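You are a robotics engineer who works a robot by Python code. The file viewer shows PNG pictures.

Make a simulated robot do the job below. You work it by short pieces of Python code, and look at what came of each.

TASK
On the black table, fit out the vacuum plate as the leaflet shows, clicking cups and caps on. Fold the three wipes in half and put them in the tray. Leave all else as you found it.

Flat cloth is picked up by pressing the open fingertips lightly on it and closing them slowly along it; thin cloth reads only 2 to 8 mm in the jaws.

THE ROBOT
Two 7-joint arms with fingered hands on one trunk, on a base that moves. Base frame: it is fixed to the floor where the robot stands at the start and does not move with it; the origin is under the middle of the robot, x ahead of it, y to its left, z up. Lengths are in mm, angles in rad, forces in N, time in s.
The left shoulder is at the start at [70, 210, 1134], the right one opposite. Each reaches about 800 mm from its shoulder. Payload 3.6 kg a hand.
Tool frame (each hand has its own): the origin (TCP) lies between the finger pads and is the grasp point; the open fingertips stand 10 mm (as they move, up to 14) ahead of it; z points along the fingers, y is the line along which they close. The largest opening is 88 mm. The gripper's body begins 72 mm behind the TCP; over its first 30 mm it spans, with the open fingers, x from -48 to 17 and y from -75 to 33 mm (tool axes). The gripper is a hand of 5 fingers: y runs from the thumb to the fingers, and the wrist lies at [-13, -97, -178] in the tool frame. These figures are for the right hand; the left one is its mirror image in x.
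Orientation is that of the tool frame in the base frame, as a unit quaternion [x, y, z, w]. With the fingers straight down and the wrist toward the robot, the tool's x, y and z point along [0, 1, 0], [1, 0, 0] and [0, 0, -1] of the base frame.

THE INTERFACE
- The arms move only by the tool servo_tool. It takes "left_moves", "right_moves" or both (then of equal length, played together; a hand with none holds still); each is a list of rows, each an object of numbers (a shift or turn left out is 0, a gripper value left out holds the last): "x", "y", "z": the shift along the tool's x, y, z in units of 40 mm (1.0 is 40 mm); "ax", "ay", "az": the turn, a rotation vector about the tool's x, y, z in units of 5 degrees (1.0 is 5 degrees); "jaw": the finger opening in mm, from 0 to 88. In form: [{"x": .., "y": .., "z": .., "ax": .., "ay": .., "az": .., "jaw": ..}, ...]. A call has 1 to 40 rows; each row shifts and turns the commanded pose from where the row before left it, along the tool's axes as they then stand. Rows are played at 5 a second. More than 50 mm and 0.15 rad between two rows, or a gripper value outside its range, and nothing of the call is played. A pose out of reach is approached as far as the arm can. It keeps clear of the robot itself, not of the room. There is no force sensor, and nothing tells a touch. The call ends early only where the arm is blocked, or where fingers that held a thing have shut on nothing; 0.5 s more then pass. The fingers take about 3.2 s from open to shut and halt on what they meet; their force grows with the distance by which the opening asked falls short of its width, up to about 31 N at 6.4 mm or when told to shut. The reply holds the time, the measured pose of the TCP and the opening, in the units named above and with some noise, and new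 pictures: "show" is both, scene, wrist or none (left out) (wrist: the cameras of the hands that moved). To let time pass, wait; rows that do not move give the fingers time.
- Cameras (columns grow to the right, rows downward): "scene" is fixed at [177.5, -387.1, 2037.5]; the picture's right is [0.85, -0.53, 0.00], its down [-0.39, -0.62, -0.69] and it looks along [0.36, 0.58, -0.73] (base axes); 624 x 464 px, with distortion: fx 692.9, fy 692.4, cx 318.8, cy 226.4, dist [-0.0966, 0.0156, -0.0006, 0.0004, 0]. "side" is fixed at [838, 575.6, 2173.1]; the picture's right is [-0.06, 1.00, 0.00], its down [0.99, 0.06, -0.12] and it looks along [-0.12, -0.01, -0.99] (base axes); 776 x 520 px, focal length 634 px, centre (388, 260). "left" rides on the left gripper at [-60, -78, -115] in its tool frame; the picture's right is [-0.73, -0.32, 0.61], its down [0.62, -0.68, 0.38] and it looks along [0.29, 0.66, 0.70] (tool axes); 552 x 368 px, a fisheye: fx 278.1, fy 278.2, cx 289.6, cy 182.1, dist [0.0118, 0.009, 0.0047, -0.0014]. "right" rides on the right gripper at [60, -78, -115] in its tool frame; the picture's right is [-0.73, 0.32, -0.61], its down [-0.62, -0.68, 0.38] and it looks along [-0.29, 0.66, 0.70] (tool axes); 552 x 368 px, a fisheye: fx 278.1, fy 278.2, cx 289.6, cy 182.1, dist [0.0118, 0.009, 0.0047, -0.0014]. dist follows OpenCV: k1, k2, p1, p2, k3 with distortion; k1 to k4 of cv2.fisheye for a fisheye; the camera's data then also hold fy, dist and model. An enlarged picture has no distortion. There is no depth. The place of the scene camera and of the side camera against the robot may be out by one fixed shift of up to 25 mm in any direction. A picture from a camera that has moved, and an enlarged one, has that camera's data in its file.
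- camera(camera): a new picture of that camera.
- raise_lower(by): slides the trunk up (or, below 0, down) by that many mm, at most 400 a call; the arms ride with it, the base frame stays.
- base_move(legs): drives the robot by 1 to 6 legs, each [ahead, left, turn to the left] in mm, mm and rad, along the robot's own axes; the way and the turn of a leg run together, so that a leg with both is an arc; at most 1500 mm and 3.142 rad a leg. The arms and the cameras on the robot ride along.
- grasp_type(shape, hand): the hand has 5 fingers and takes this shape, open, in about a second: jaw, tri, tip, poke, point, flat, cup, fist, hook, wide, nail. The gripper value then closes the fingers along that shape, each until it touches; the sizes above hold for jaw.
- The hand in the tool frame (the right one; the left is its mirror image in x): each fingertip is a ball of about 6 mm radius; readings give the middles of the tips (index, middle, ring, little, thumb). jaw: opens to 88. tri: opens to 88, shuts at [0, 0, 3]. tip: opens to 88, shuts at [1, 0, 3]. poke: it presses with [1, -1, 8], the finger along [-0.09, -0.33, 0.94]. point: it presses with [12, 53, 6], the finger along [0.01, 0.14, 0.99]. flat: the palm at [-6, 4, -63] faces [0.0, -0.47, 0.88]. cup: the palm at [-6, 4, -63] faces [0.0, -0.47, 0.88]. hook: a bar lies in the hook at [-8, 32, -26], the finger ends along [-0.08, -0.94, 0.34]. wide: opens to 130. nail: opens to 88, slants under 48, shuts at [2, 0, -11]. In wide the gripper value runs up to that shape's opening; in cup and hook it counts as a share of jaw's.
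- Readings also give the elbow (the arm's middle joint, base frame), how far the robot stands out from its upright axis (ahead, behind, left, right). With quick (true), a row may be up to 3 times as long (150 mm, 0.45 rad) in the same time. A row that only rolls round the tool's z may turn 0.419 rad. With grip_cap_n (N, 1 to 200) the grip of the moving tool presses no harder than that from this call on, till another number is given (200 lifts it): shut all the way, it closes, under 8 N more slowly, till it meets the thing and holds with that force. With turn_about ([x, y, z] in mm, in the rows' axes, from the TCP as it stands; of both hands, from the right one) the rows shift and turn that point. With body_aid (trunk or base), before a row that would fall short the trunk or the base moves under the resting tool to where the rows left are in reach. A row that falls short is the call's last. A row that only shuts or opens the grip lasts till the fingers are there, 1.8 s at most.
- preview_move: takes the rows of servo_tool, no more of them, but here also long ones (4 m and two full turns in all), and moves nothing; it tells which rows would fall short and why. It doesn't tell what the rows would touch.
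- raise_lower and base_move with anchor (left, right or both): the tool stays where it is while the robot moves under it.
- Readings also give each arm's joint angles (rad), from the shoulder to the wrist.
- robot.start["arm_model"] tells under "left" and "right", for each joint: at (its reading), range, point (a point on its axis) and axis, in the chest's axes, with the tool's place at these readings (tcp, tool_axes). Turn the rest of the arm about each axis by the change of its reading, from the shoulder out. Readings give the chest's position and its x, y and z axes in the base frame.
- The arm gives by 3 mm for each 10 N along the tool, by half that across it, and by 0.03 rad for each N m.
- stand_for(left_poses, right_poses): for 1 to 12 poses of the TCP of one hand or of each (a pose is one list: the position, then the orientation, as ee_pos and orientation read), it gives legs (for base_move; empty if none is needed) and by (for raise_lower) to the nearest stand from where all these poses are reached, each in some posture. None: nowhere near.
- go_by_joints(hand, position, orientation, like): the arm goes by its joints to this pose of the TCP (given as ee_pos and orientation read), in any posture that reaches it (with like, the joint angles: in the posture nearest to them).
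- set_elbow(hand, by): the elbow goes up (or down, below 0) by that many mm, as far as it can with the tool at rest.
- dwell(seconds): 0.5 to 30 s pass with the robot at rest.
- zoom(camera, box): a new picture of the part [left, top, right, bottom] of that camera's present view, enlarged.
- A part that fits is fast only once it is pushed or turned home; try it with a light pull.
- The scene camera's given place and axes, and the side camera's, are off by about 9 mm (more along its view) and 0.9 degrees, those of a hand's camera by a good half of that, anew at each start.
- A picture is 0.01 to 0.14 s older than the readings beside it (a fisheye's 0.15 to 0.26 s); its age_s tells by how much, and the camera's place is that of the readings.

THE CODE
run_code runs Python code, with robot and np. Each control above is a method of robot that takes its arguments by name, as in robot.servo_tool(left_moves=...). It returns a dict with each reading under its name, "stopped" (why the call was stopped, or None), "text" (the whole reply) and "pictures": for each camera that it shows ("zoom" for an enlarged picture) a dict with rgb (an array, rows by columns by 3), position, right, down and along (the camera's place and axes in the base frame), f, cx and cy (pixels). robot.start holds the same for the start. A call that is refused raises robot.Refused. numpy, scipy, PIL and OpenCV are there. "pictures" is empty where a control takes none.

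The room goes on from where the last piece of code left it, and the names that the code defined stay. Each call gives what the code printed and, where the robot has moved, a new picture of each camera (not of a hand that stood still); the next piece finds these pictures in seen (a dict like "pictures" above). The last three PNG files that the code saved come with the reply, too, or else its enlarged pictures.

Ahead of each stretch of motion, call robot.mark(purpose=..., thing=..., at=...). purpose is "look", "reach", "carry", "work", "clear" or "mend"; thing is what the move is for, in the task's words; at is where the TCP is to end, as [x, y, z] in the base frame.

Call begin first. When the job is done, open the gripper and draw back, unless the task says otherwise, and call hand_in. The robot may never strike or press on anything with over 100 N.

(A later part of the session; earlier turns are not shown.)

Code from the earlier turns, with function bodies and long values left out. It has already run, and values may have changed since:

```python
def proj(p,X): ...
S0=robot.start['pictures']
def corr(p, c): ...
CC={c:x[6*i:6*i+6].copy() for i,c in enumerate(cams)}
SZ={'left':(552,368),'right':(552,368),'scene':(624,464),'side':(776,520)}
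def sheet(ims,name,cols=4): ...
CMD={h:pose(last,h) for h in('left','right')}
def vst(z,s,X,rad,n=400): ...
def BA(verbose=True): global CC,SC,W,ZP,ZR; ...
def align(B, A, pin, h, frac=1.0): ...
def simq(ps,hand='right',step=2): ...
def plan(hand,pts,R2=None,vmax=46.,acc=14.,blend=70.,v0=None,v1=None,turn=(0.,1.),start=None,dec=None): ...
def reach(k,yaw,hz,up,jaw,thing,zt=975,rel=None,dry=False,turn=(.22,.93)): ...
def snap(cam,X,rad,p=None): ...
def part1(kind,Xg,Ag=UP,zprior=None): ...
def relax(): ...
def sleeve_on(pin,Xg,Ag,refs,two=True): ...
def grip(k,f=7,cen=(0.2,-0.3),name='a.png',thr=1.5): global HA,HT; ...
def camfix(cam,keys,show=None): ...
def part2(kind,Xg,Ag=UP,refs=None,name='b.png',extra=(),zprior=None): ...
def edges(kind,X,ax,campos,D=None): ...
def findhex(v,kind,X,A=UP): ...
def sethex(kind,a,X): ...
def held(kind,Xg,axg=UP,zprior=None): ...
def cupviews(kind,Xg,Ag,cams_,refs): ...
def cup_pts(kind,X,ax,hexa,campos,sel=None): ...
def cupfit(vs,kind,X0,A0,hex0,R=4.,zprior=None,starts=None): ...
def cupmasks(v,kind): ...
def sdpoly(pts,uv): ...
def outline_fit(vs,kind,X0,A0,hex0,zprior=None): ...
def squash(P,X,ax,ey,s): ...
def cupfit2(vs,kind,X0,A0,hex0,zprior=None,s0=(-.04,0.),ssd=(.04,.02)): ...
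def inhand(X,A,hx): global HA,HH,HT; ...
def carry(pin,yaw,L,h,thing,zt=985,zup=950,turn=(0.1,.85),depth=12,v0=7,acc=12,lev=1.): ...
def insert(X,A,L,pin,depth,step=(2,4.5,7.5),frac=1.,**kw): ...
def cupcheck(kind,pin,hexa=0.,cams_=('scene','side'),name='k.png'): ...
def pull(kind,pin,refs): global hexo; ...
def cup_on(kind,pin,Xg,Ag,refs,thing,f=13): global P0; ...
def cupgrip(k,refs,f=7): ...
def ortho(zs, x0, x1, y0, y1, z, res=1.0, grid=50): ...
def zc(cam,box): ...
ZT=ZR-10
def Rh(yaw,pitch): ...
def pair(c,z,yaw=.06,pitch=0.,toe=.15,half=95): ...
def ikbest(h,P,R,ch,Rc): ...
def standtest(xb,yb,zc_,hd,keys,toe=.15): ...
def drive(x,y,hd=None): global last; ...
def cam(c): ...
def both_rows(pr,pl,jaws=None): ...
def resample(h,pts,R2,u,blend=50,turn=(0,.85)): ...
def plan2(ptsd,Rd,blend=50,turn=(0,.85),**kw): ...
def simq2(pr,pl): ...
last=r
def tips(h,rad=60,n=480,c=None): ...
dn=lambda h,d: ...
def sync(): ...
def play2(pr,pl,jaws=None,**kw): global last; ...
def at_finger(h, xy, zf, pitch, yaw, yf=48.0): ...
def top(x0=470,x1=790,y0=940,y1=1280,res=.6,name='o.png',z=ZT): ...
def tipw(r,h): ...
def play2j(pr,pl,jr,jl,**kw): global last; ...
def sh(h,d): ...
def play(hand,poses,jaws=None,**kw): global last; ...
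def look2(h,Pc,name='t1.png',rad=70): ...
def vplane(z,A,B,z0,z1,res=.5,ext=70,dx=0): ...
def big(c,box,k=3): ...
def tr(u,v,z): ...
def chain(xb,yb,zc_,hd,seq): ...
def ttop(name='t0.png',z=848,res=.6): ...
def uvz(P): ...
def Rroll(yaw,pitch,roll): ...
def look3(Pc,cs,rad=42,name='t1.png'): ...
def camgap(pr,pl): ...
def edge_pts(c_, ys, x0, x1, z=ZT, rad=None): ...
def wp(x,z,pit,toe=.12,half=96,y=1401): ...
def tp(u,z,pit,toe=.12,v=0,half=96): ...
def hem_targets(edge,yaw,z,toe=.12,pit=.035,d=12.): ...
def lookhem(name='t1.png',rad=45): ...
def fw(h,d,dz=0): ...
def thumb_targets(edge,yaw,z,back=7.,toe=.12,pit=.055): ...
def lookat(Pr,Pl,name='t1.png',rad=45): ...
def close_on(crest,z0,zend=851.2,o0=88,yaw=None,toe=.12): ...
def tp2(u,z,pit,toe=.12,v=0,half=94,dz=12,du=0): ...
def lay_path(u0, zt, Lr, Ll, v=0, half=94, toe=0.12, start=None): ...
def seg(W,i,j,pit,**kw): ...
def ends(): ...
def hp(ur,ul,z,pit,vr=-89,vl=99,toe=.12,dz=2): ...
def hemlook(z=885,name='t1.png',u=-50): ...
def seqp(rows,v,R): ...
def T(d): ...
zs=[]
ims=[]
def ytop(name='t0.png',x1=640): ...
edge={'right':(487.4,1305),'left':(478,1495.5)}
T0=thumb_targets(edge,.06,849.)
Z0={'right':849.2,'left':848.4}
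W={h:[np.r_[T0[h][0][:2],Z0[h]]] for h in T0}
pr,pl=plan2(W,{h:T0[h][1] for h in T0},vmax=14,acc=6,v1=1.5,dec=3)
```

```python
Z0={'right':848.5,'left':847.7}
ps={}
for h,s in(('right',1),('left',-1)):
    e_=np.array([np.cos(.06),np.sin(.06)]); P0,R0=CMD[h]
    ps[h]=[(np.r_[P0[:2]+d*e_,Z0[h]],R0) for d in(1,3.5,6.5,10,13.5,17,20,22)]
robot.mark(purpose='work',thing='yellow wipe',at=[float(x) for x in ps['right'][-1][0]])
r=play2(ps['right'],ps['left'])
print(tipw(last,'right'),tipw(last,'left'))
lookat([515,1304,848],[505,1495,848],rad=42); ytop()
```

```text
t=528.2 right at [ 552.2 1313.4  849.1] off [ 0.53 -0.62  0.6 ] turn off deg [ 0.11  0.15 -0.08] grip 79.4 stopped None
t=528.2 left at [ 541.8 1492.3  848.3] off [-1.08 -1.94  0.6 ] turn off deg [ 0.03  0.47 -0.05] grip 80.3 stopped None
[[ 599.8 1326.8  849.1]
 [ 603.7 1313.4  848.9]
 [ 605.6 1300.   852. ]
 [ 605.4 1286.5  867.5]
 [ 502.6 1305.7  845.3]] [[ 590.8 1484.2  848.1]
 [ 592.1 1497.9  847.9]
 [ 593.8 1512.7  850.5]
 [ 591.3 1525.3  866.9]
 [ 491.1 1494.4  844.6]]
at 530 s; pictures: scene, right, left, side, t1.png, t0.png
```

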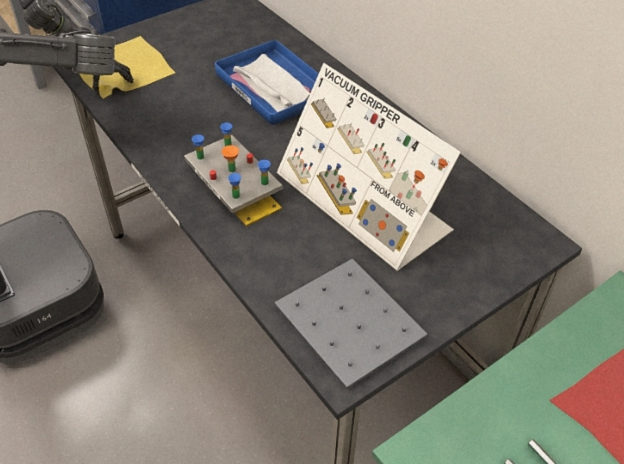

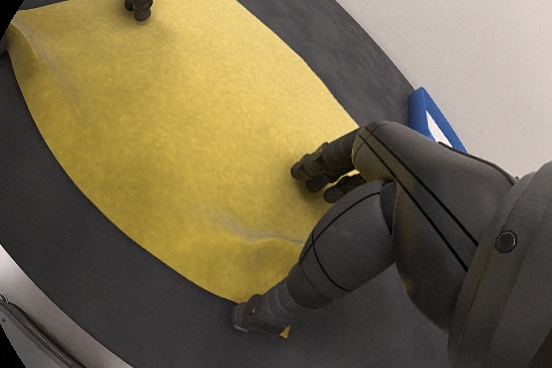

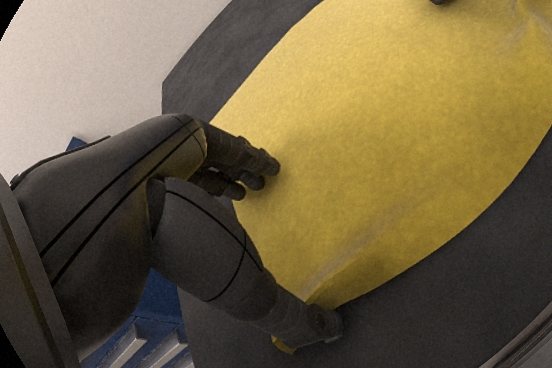

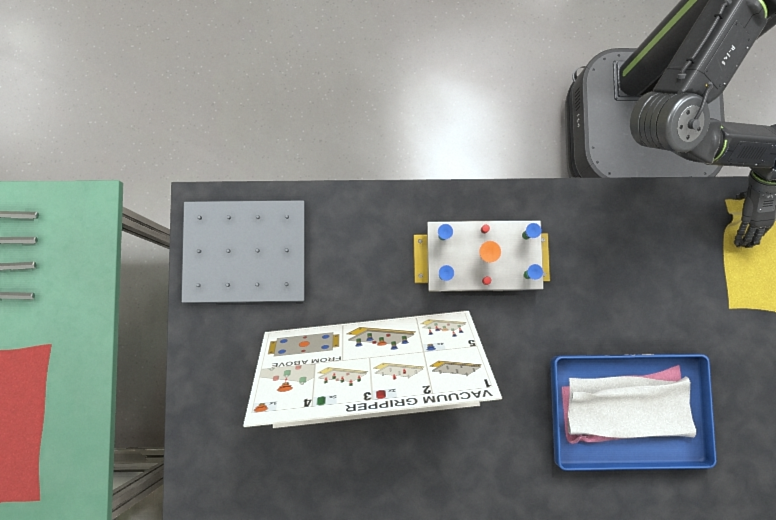

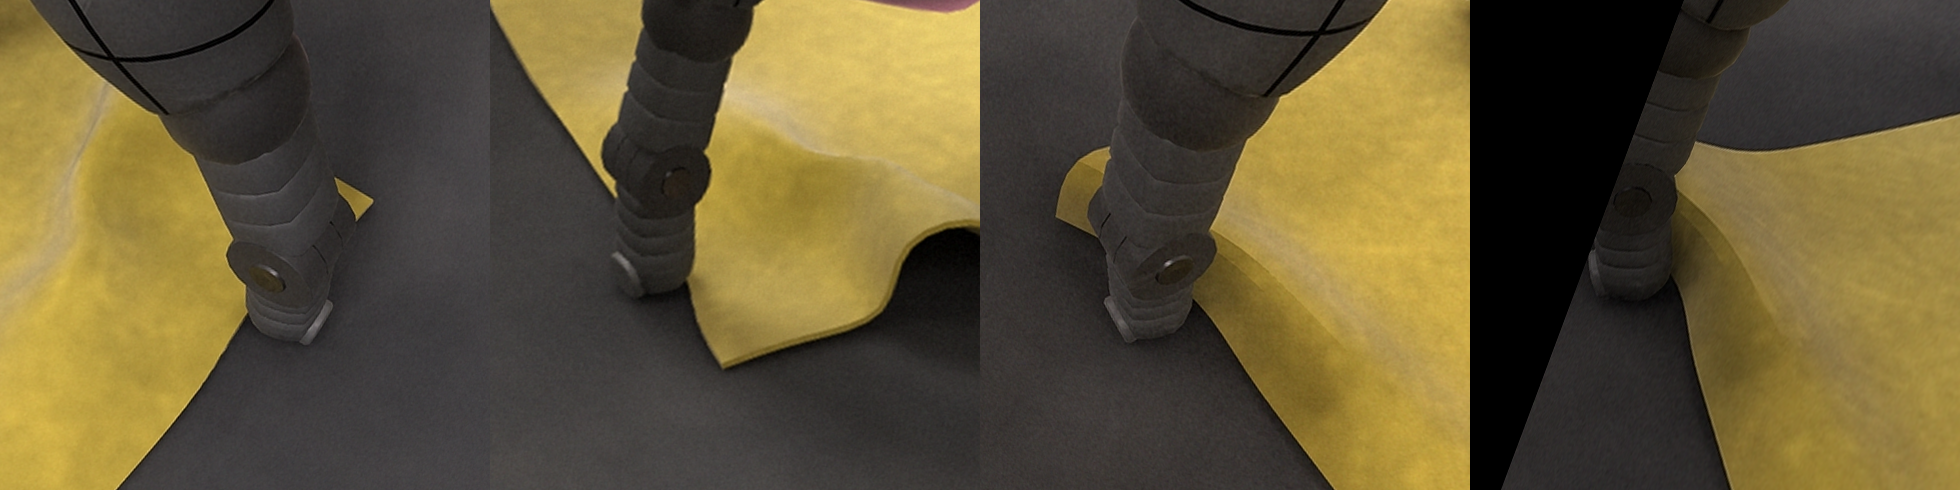

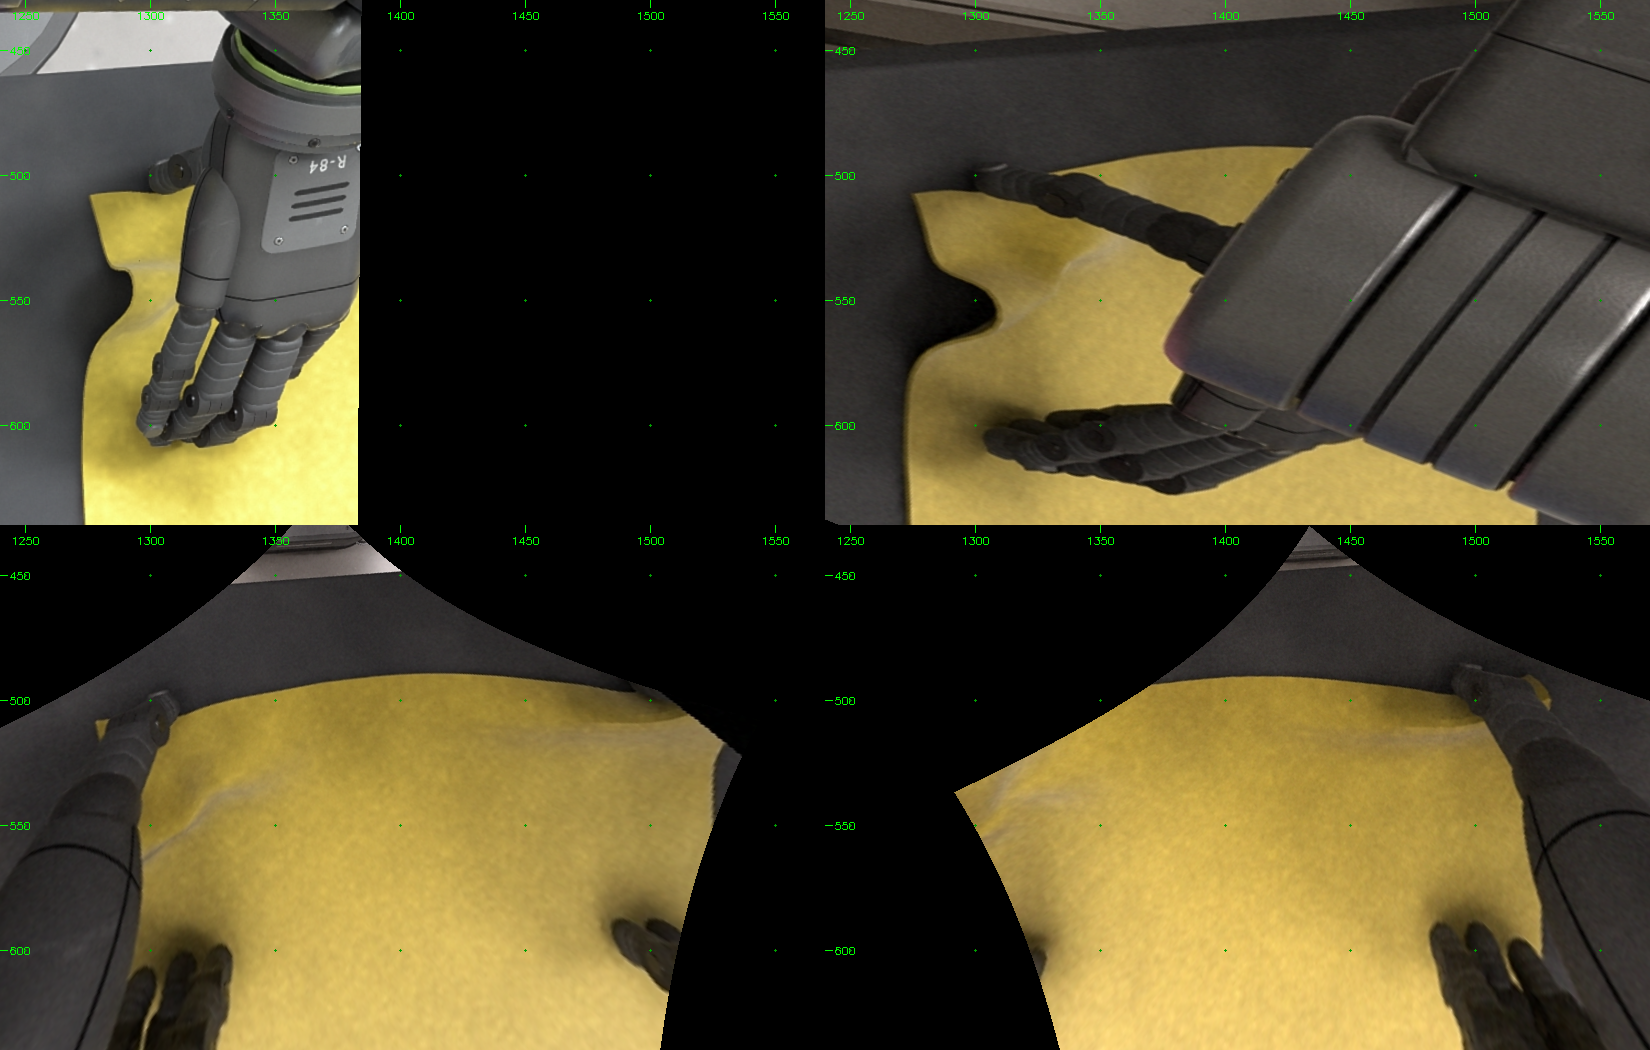

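```python
def closing(js,TH0,adv,dz):
    ps={}
    for h,s in(('right',1),('left',-1)):
        a=.06+s*.12; e_=np.array([np.cos(a),np.sin(a)]); ef=np.array([np.cos(.06),np.sin(.06)]); out=[]
        for j in js:
            th=TH0[h]+ef*adv[h]*np.interp(j,[55,88],[1,0])
            z=np.interp(j,[0,10,40,70,88],[851.2,851.1,850.5,849.4,848.6])+dz[h]; p=np.interp(j,[0,40,70,88],[.05,.072,.066,.055])
            out.append((np.r_[th+(j/2+6.5)*e_,z],Rh(a,p)))
        ps[h]=out
    return ps
TH0={h:CMD[h][0][:2]-50.5*np.array([np.cos(.06+s*.12),np.sin(.06+s*.12)]) for h,s in(('right',1),('left',-1))}
ADV={'right':7,'left':11}; DZ={'right':0,'left':-.5}
js=list(range(83,27,-5)); ps=closing([88]+js[:-1]+[28,28],TH0,ADV,DZ)
# the arm follows about one row later than the fingers
ps=closing(js+[28],TH0,ADV,DZ); jw=[None]+js
print(len(ps['right']),len(jw)); simq2(ps['right'],ps['left'])
robot.mark(purpose='reach',thing='yellow wipe',at=[517.,1307.,851.])
r=play2(ps['right'],ps['left'],jw,grip_cap_n=15)
print(tipw(last,'right'),tipw(last,'left'))
lookat([528,1304,852],[518,1495,852],rad=42); ytop()
```

```text
13 13
every row is in reach
worst miss 0.0 least margin 0.09 least wrist bend 1.18 end [ 1.64  0.57 -2.3   2.28 -2.77  1.23 -1.11]
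worst miss 0.0 least margin 0.19 least wrist bend 1.17 end [ 1.62  0.6  -2.27  2.26  0.37 -1.22  1.98]
t=535.9 right at [ 531.3 1308.8  851.2] off [ 2.16 -0.27  0.46] turn off deg [ 0.33 -0.13 -0.08] grip 26.4 stopped None
t=535.9 left at [ 525.9 1495.8  850.6] off [ 1.98 -0.9   0.36] turn off deg [ 0.1  -0.31 -0.04] grip 25.5 stopped None
[[ 550.3 1318.2  849.3]
 [ 552.8 1304.   849.7]
 [ 555.1 1289.4  852.2]
 [ 558.6 1277.   862.4]
 [ 514.3 1307.5  848. ]] [[ 545.1 1489.5  848.7]
 [ 546.4 1503.   849.2]
 [ 547.3 1517.2  852.7]
 [ 549.4 1529.2  861.9]
 [ 511.1 1495.6  847.5]]
at 536 s; pictures: scene, right, left, side, t1.png, t0.png
```

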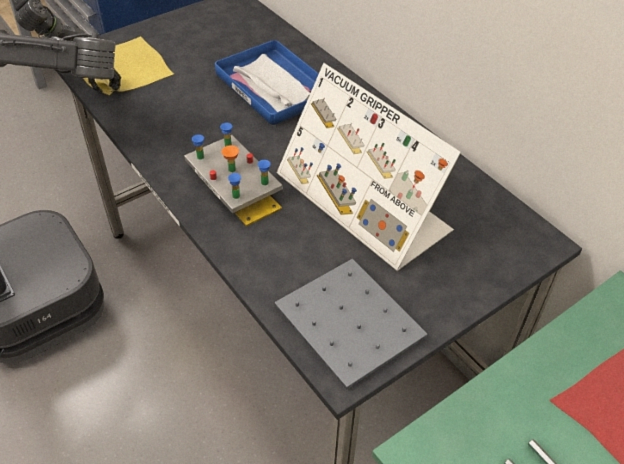

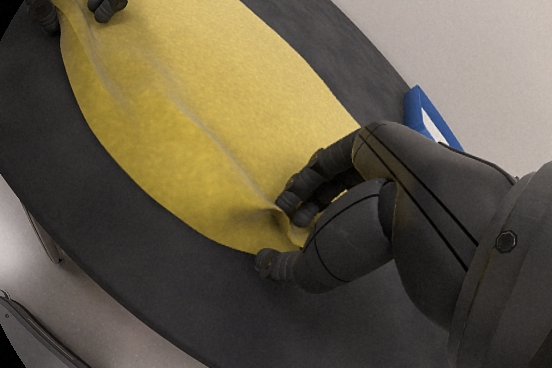

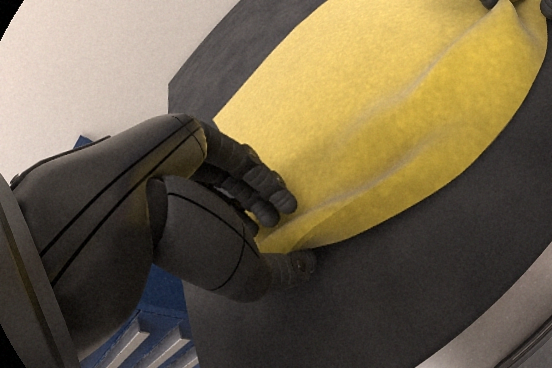

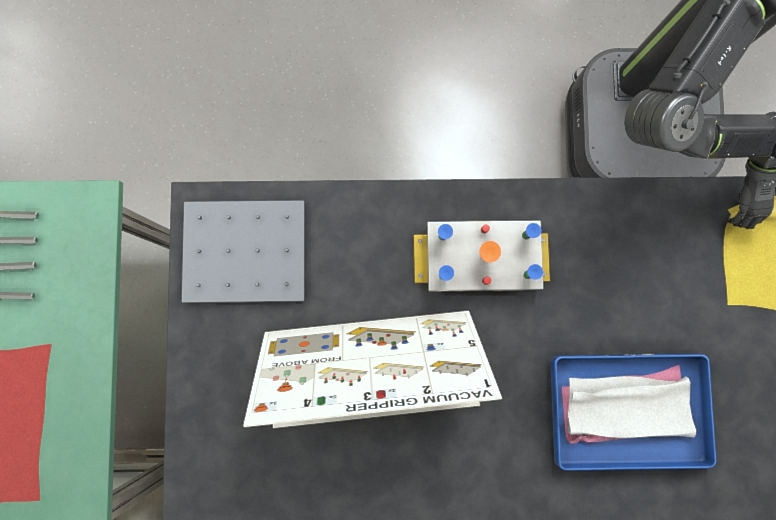

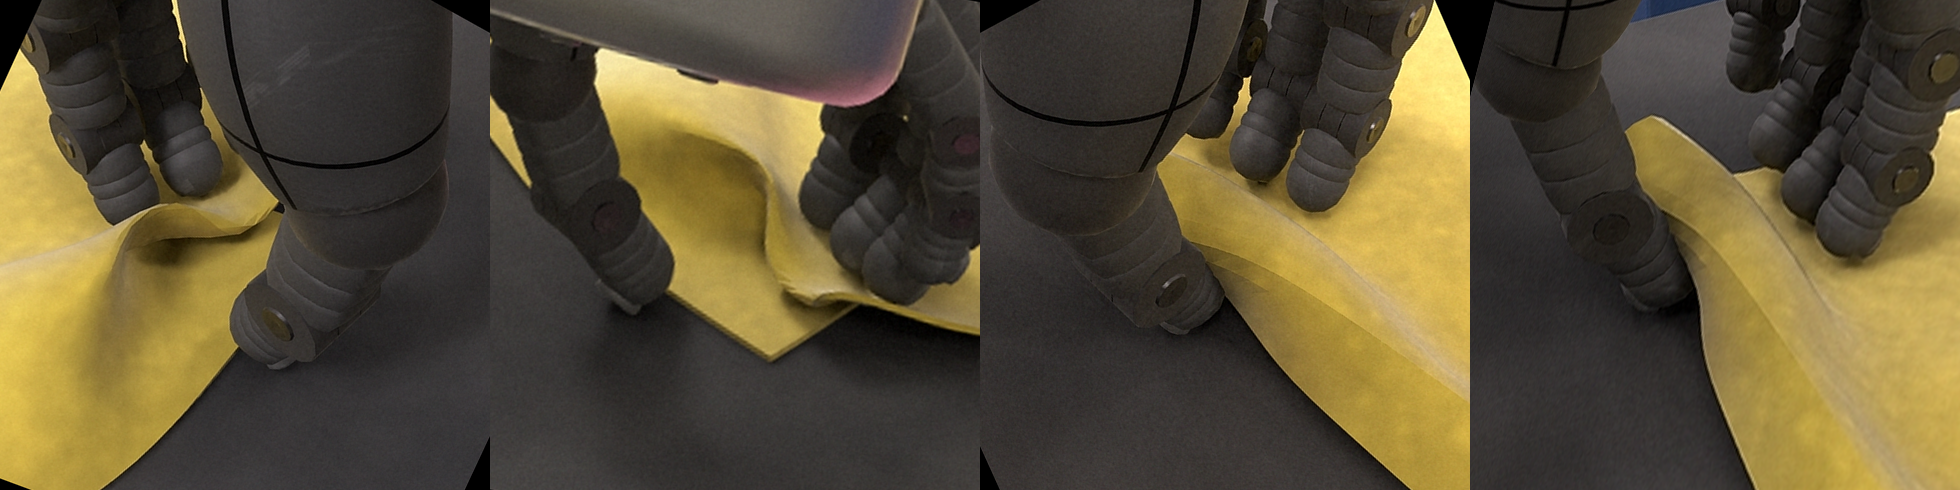

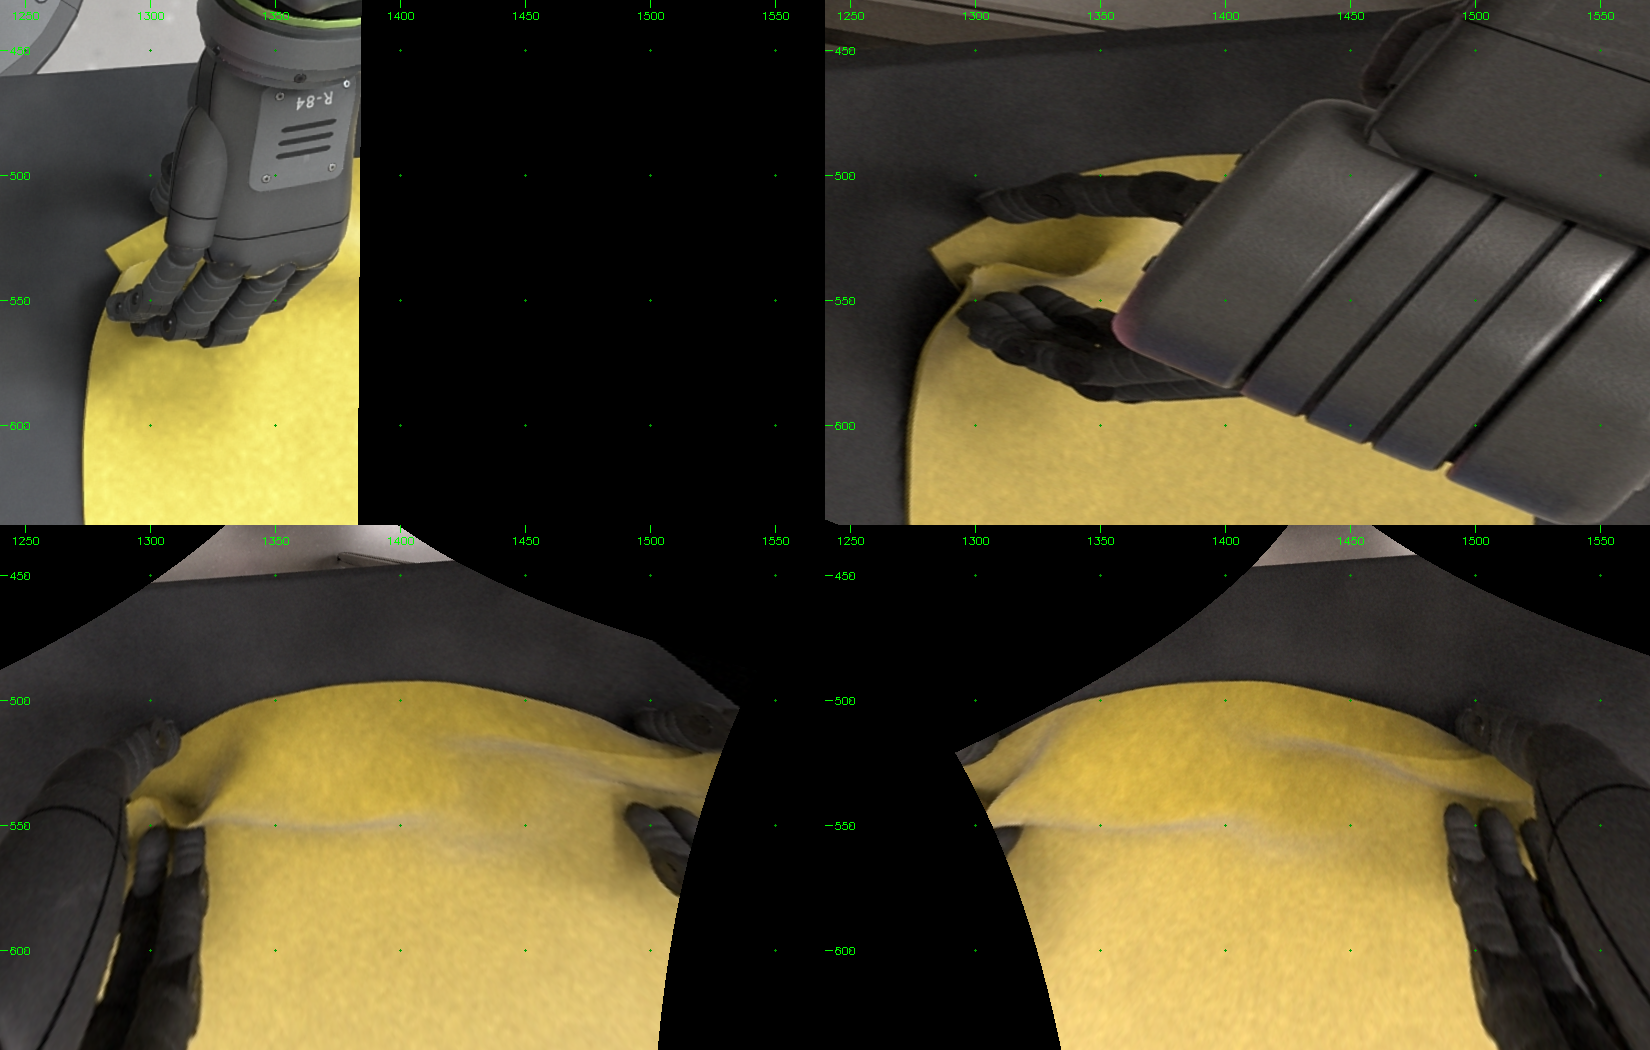

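```python
a=.06-.12; e_=np.array([np.cos(a),np.sin(a)])
P0=CMD['left'][0].copy(); C=np.array([518.,1496.6])
jl=[23,18,13,8,4,0,0,0,0,0,0,0,0]
pl=[]
for i,(f,z,p) in enumerate(((0,850.3,.066),(.35,850.4,.063),(.7,850.5,.06),(.9,850.6,.056),(1,850.7,.052),(1,850.7,.05))):
    pl.append((np.r_[P0[:2]*(1-f)+C*f,z],Rh(a,p)))
pl+= [pl[-1]]*(len(jl)-len(pl))
ar=.18; er=np.array([np.cos(ar),np.sin(ar)]); th0=CMD['right'][0][:2]-20.5*er; th1=np.array([523.,1306.5])
jr=[33,38,43,48,53,58,63,68,73,78,83,88,88]; pr=[]
for i,j in enumerate([28]+jr[:-1]):
    f=i/12; th=th0*(1-f)+th1*f
    pr.append((np.r_[th+(j/2+6.5)*er,np.interp(i,[0,1,3,9,12],[854,858,863,862,857])],Rh(ar,.06)))
simq2(pr,pl); print(camgap(pr,pl))
robot.mark(purpose='mend',thing='yellow wipe',at=[float(x) for x in pr[-1][0]])
r=play2j(pr,pl,jr,jl)
print(tipw(last,'right'),tipw(last,'left'))
lookat([535,1304,850],[520,1495,852],rad=42); ytop()
```

```text
every row is in reach
worst miss 0.0 least margin 0.1 least wrist bend 1.12 end [ 1.67  0.57 -2.25  2.15 -2.68  1.12 -1.21]
worst miss 0.0 least margin 0.18 least wrist bend 1.23 end [ 1.63  0.6  -2.28  2.28  0.38 -1.23  1.99]
[89, 88, 89, 89, 89, 89, 90, 90, 91, 92, 93, 94, 95]
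t=539.2 right at [ 574.  1315.5  856.4] off [ 1.32 -0.04 -0.6 ] turn off deg [ 0.02  0.02 -0.09] grip 83.2 stopped None
t=539.2 left at [ 519.1 1495.2  850.7] off [ 1.1 -1.4  0. ] turn off deg [ 0.25 -0.06 -0.04] grip 7.5 stopped None
[[ 621.8 1329.3  857.1]
 [ 624.9 1315.   857. ]
 [ 628.6 1300.9  859.7]
 [ 624.9 1288.7  874.4]
 [ 525.3 1306.7  851.8]] [[ 529.3 1489.1  848. ]
 [ 530.6 1503.7  847.1]
 [ 525.1 1517.8  851.7]
 [ 526.2 1530.8  860.9]
 [ 518.1 1494.2  851.4]]
at 539 s; pictures: scene, right, left, side, t1.png, t0.png
```

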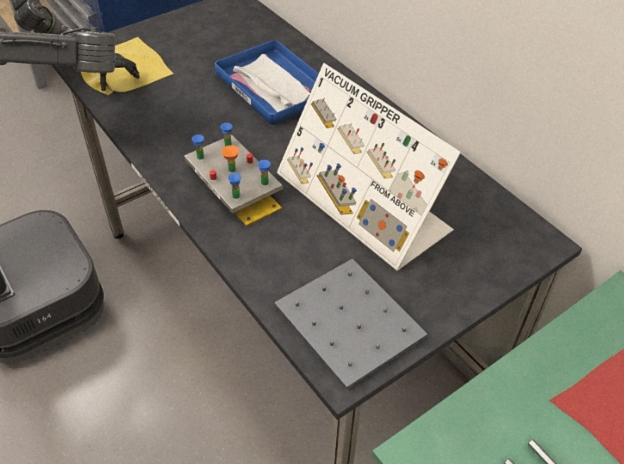

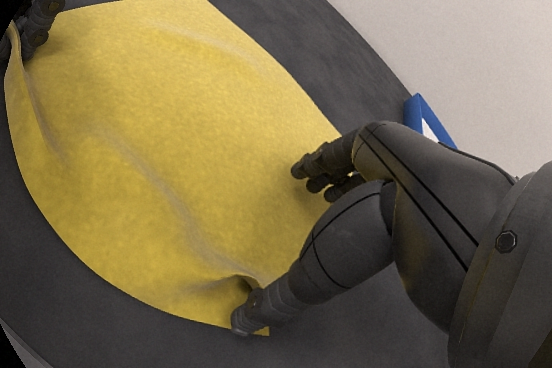

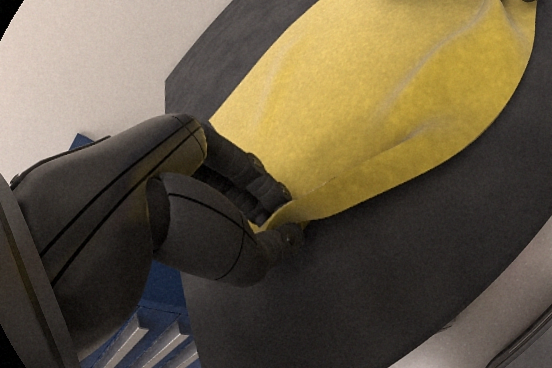

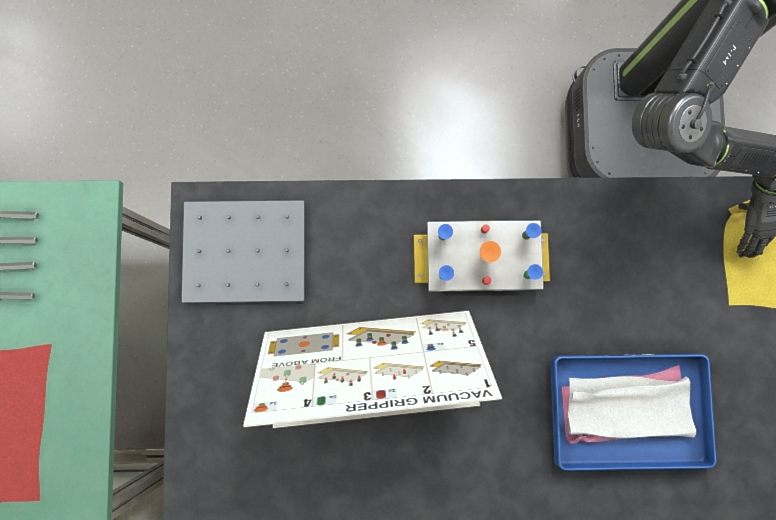

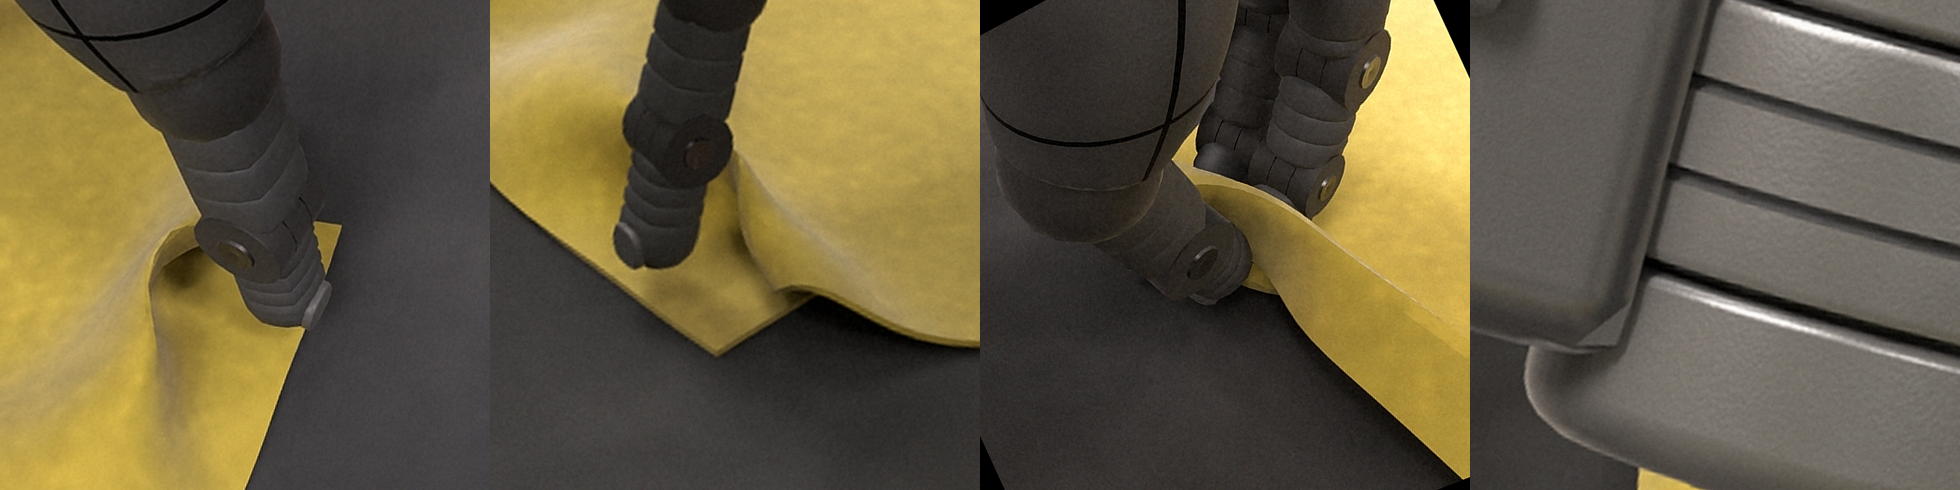

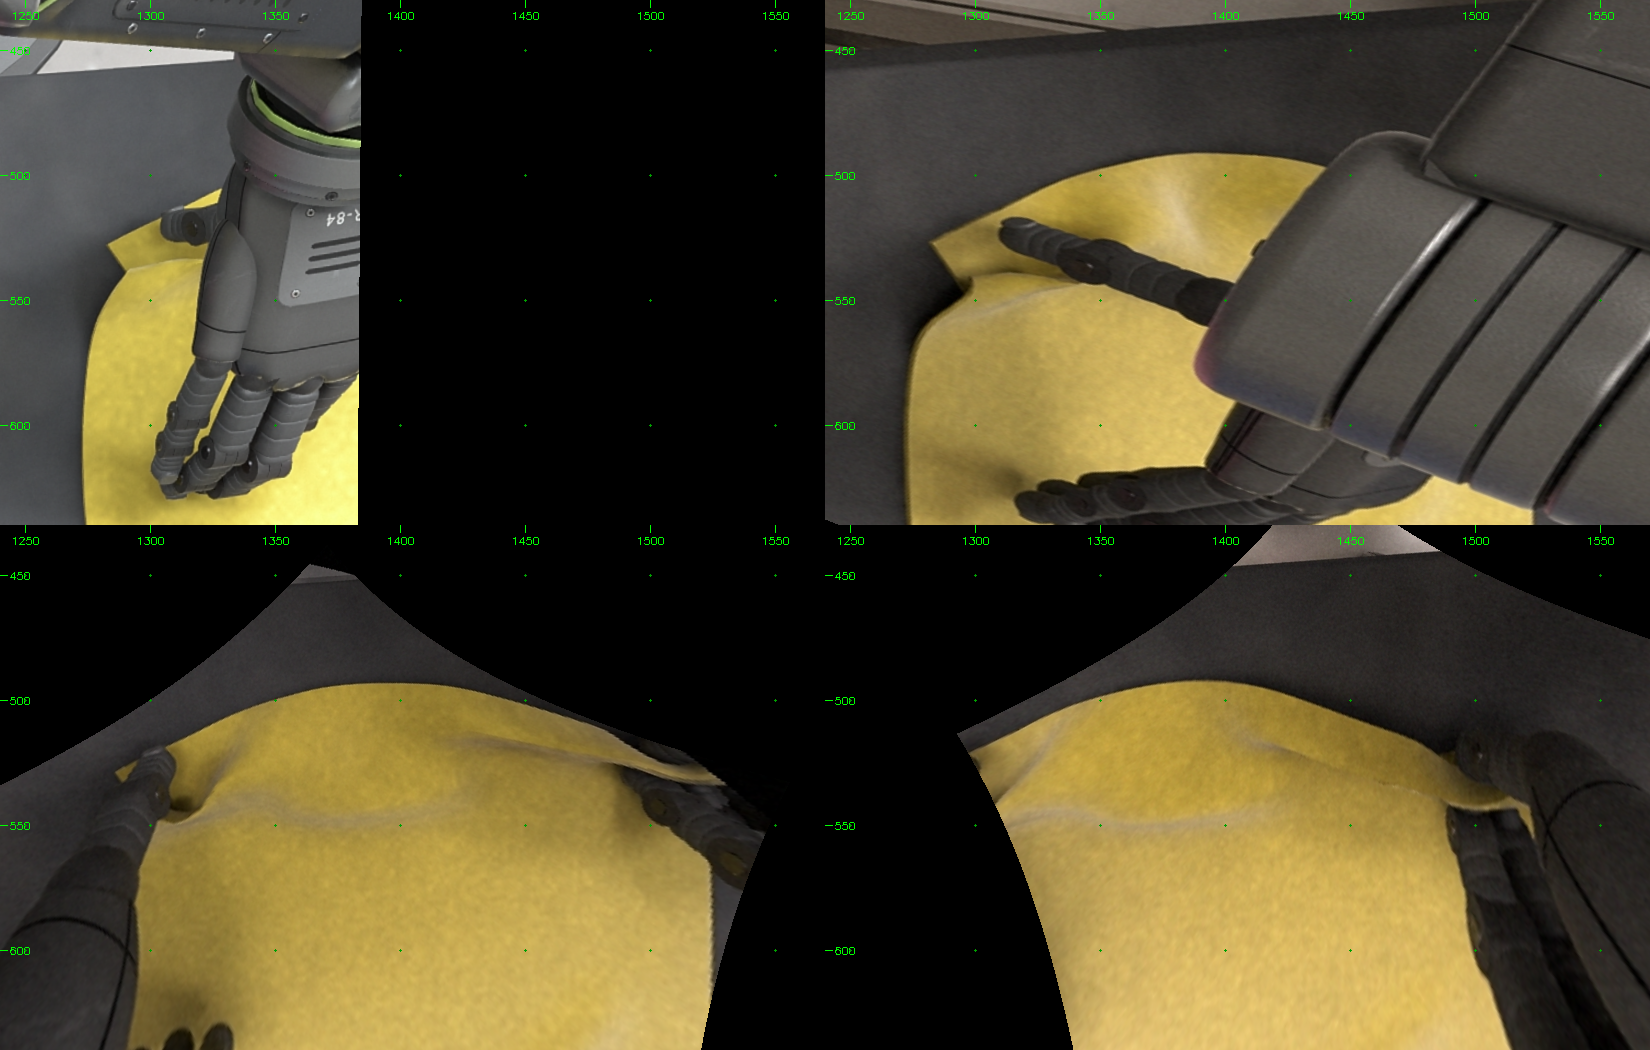

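```python
P0,R0=CMD['right']; d=np.array([-.988,-.15])
ps=[(np.r_[P0[:2]+[-2,0]+s*d,z],R0) for s,z in((0,853.5),(0,851.3),(1,850.6),(5,850.6),(11,850.6),(18,850.6),(25,850.6),(31,850.6),(36,850.6),(39,850.6),(40,850.6))]
simq(ps,'right')
robot.mark(purpose='mend',thing='yellow wipe',at=[float(x) for x in ps[-1][0]])
r=play('right',ps)
print(tipw(last,'right'))
look3([510,1304,846],('right','scene','side'),60); ytop()
```

```text
worst miss 0.0 least margin 0.1 least wrist bend 1.13 end [ 1.65  0.57 -2.3   2.28 -2.76  1.23 -1.12]
t=541.9 right at [ 532.7 1309.1  850.4] off [ 1.54 -0.44 -0.2 ] turn off deg [ 0.02  0.02 -0.09] grip 87.8 stopped None
[[ 580.5 1322.9  851.1]
 [ 583.6 1308.6  851. ]
 [ 587.3 1294.5  853.7]
 [ 584.8 1281.7  868.8]
 [ 482.5 1299.7  845.9]]
at 542 s; pictures: scene, right, side, t1.png, t0.png
```

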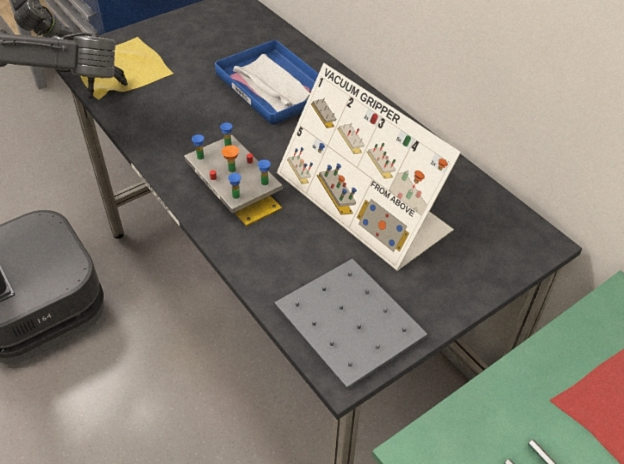

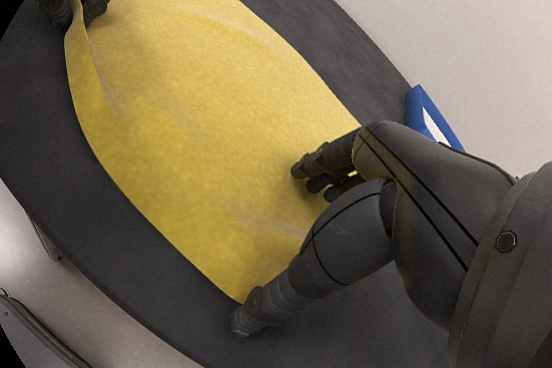

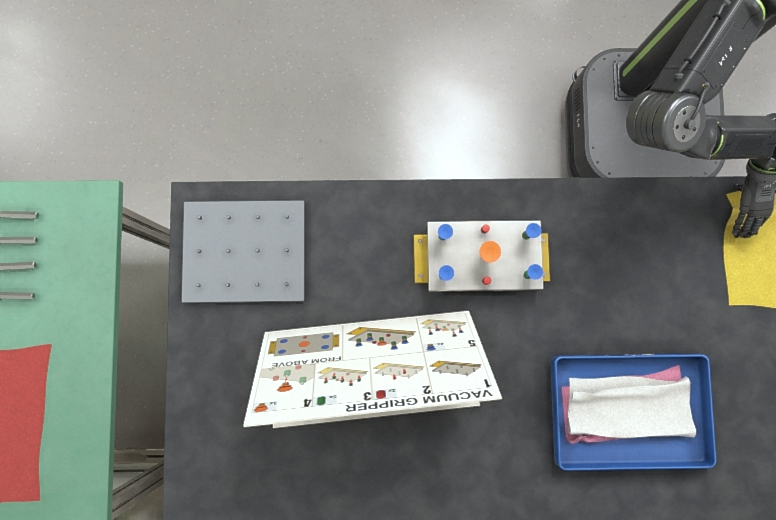

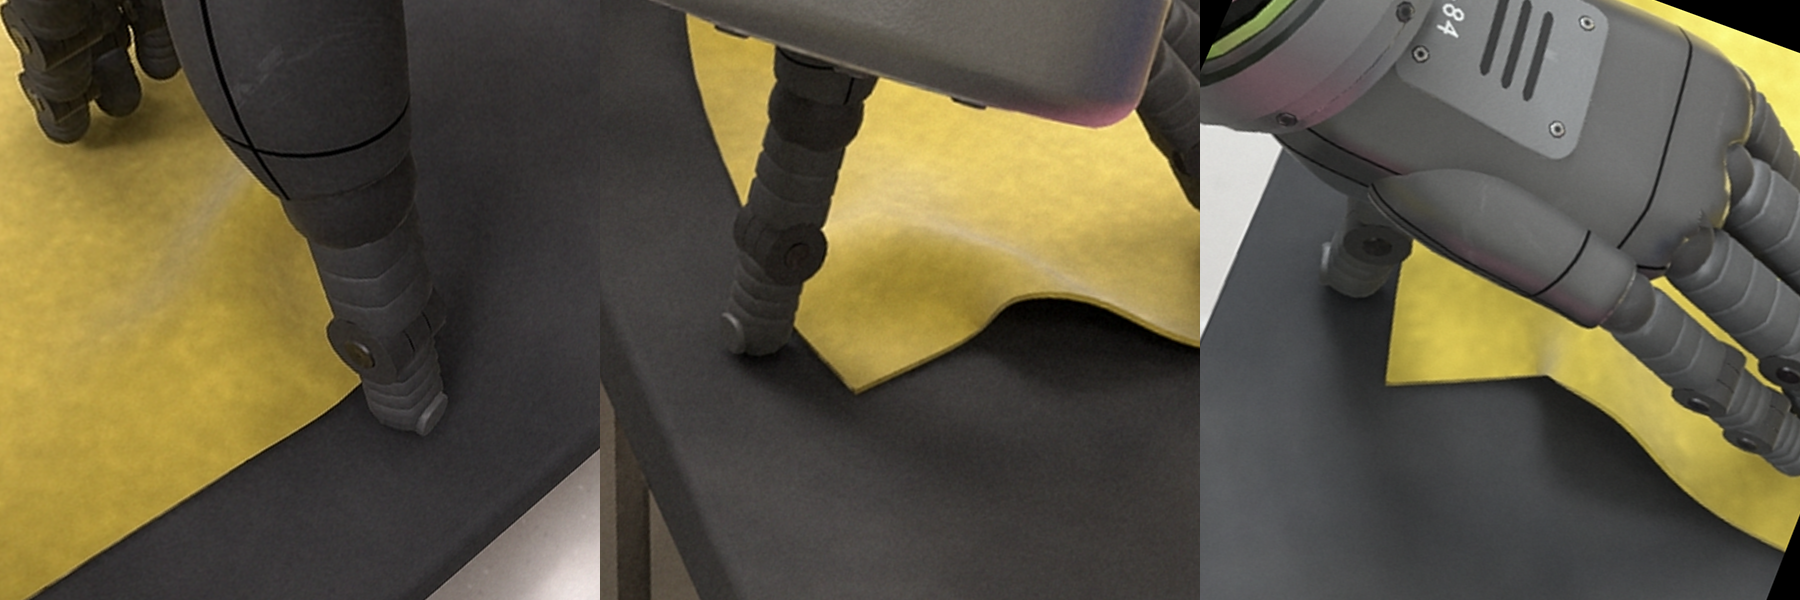

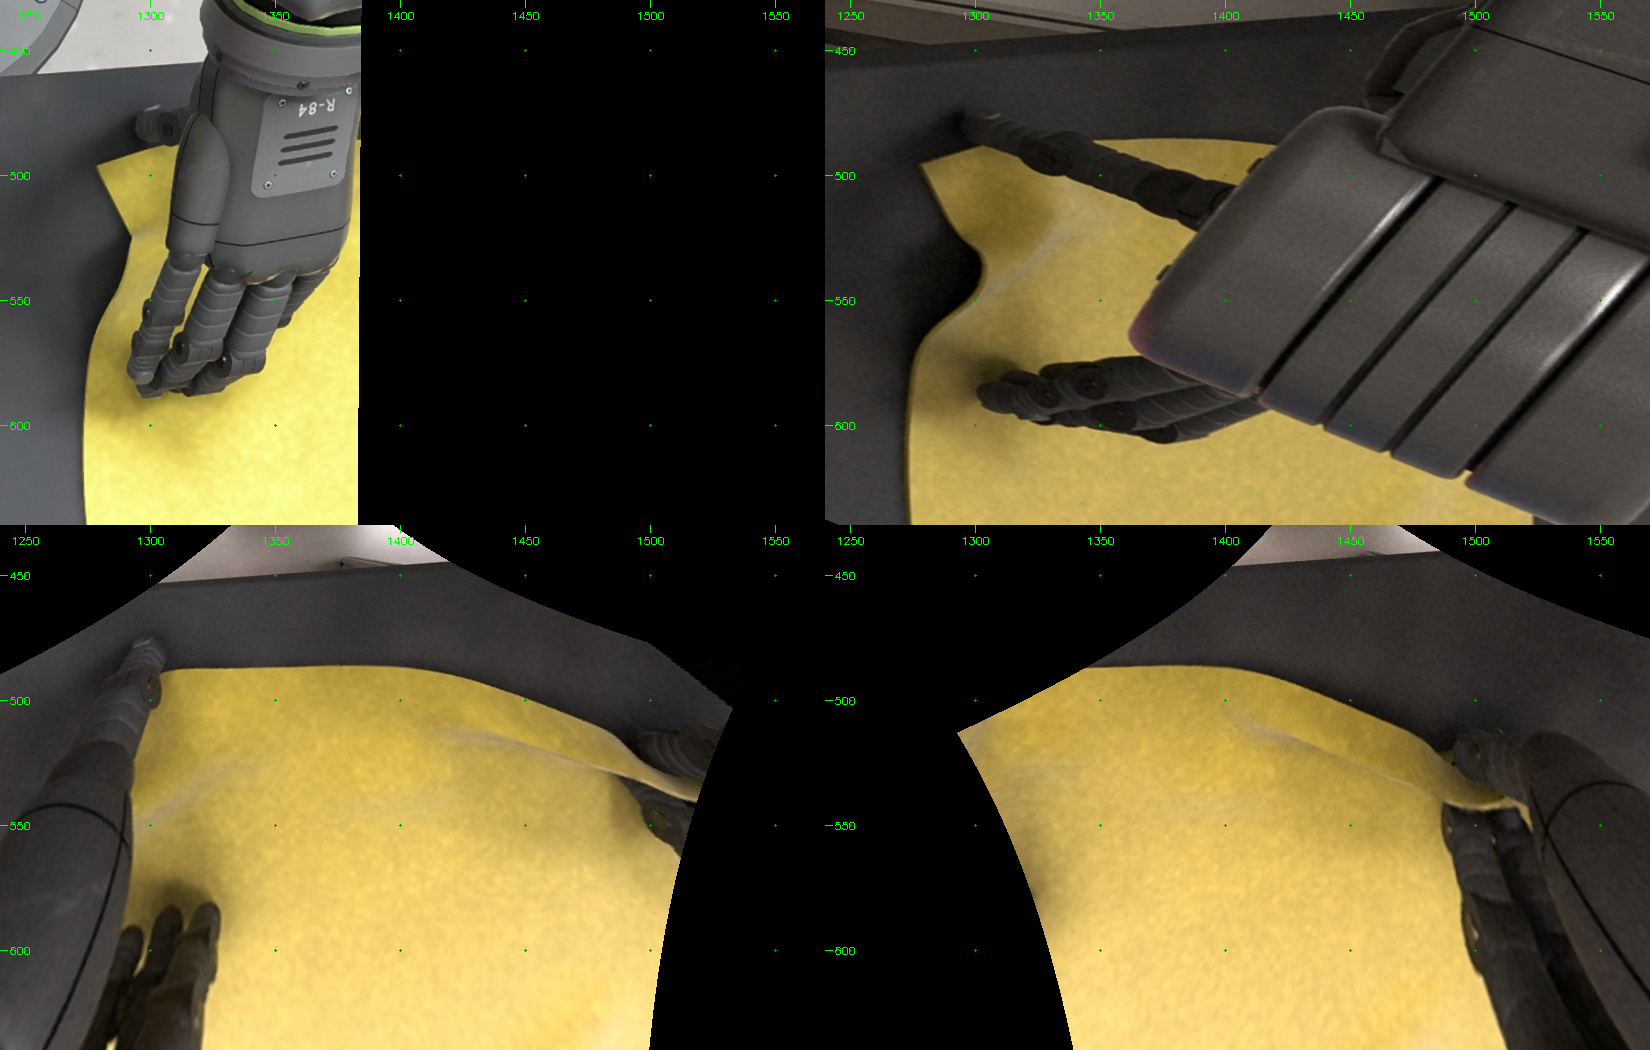

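```python
ar=.18; er=np.array([np.cos(ar),np.sin(ar)]); th=np.array([480.5,1302.5])
jr=[83,78,73,68,63,58,53,48,42,42,42,42,42,42]; ps=[]
zz_=[854,859,863,865,866,866,866,865,863,859,855,852,850.2,849.4]
for i,j in enumerate([88]+jr[:-1]):
    ps.append((np.r_[th+(j/2+6)*er,zz_[i]],Rh(ar,np.interp(i,[0,10],[.06,.028]))))
simq(ps,'right')
robot.mark(purpose='reach',thing='yellow wipe',at=[float(x) for x in ps[-1][0]])
r=play('right',ps,jr)
print(tipw(last,'right'))
look3([508,1304,848],('right','scene','side'),48)
```

```text
worst miss 0.0 least margin 0.11 least wrist bend 1.24 end [ 1.65  0.56 -2.32  2.34 -2.75  1.27 -1.08]
t=544.9 right at [ 508.4 1307.4  850.6] off [1.34 0.07 1.2 ] turn off deg [ 0.27 -0.08 -0.08] grip 41.4 stopped None
[[ 534.  1317.1  849. ]
 [ 537.3 1303.5  848.4]
 [ 539.1 1289.6  851.7]
 [ 542.9 1278.1  861.1]
 [ 482.5 1302.3  847.6]]
at 545 s; pictures: scene, right, side, t1.png
```

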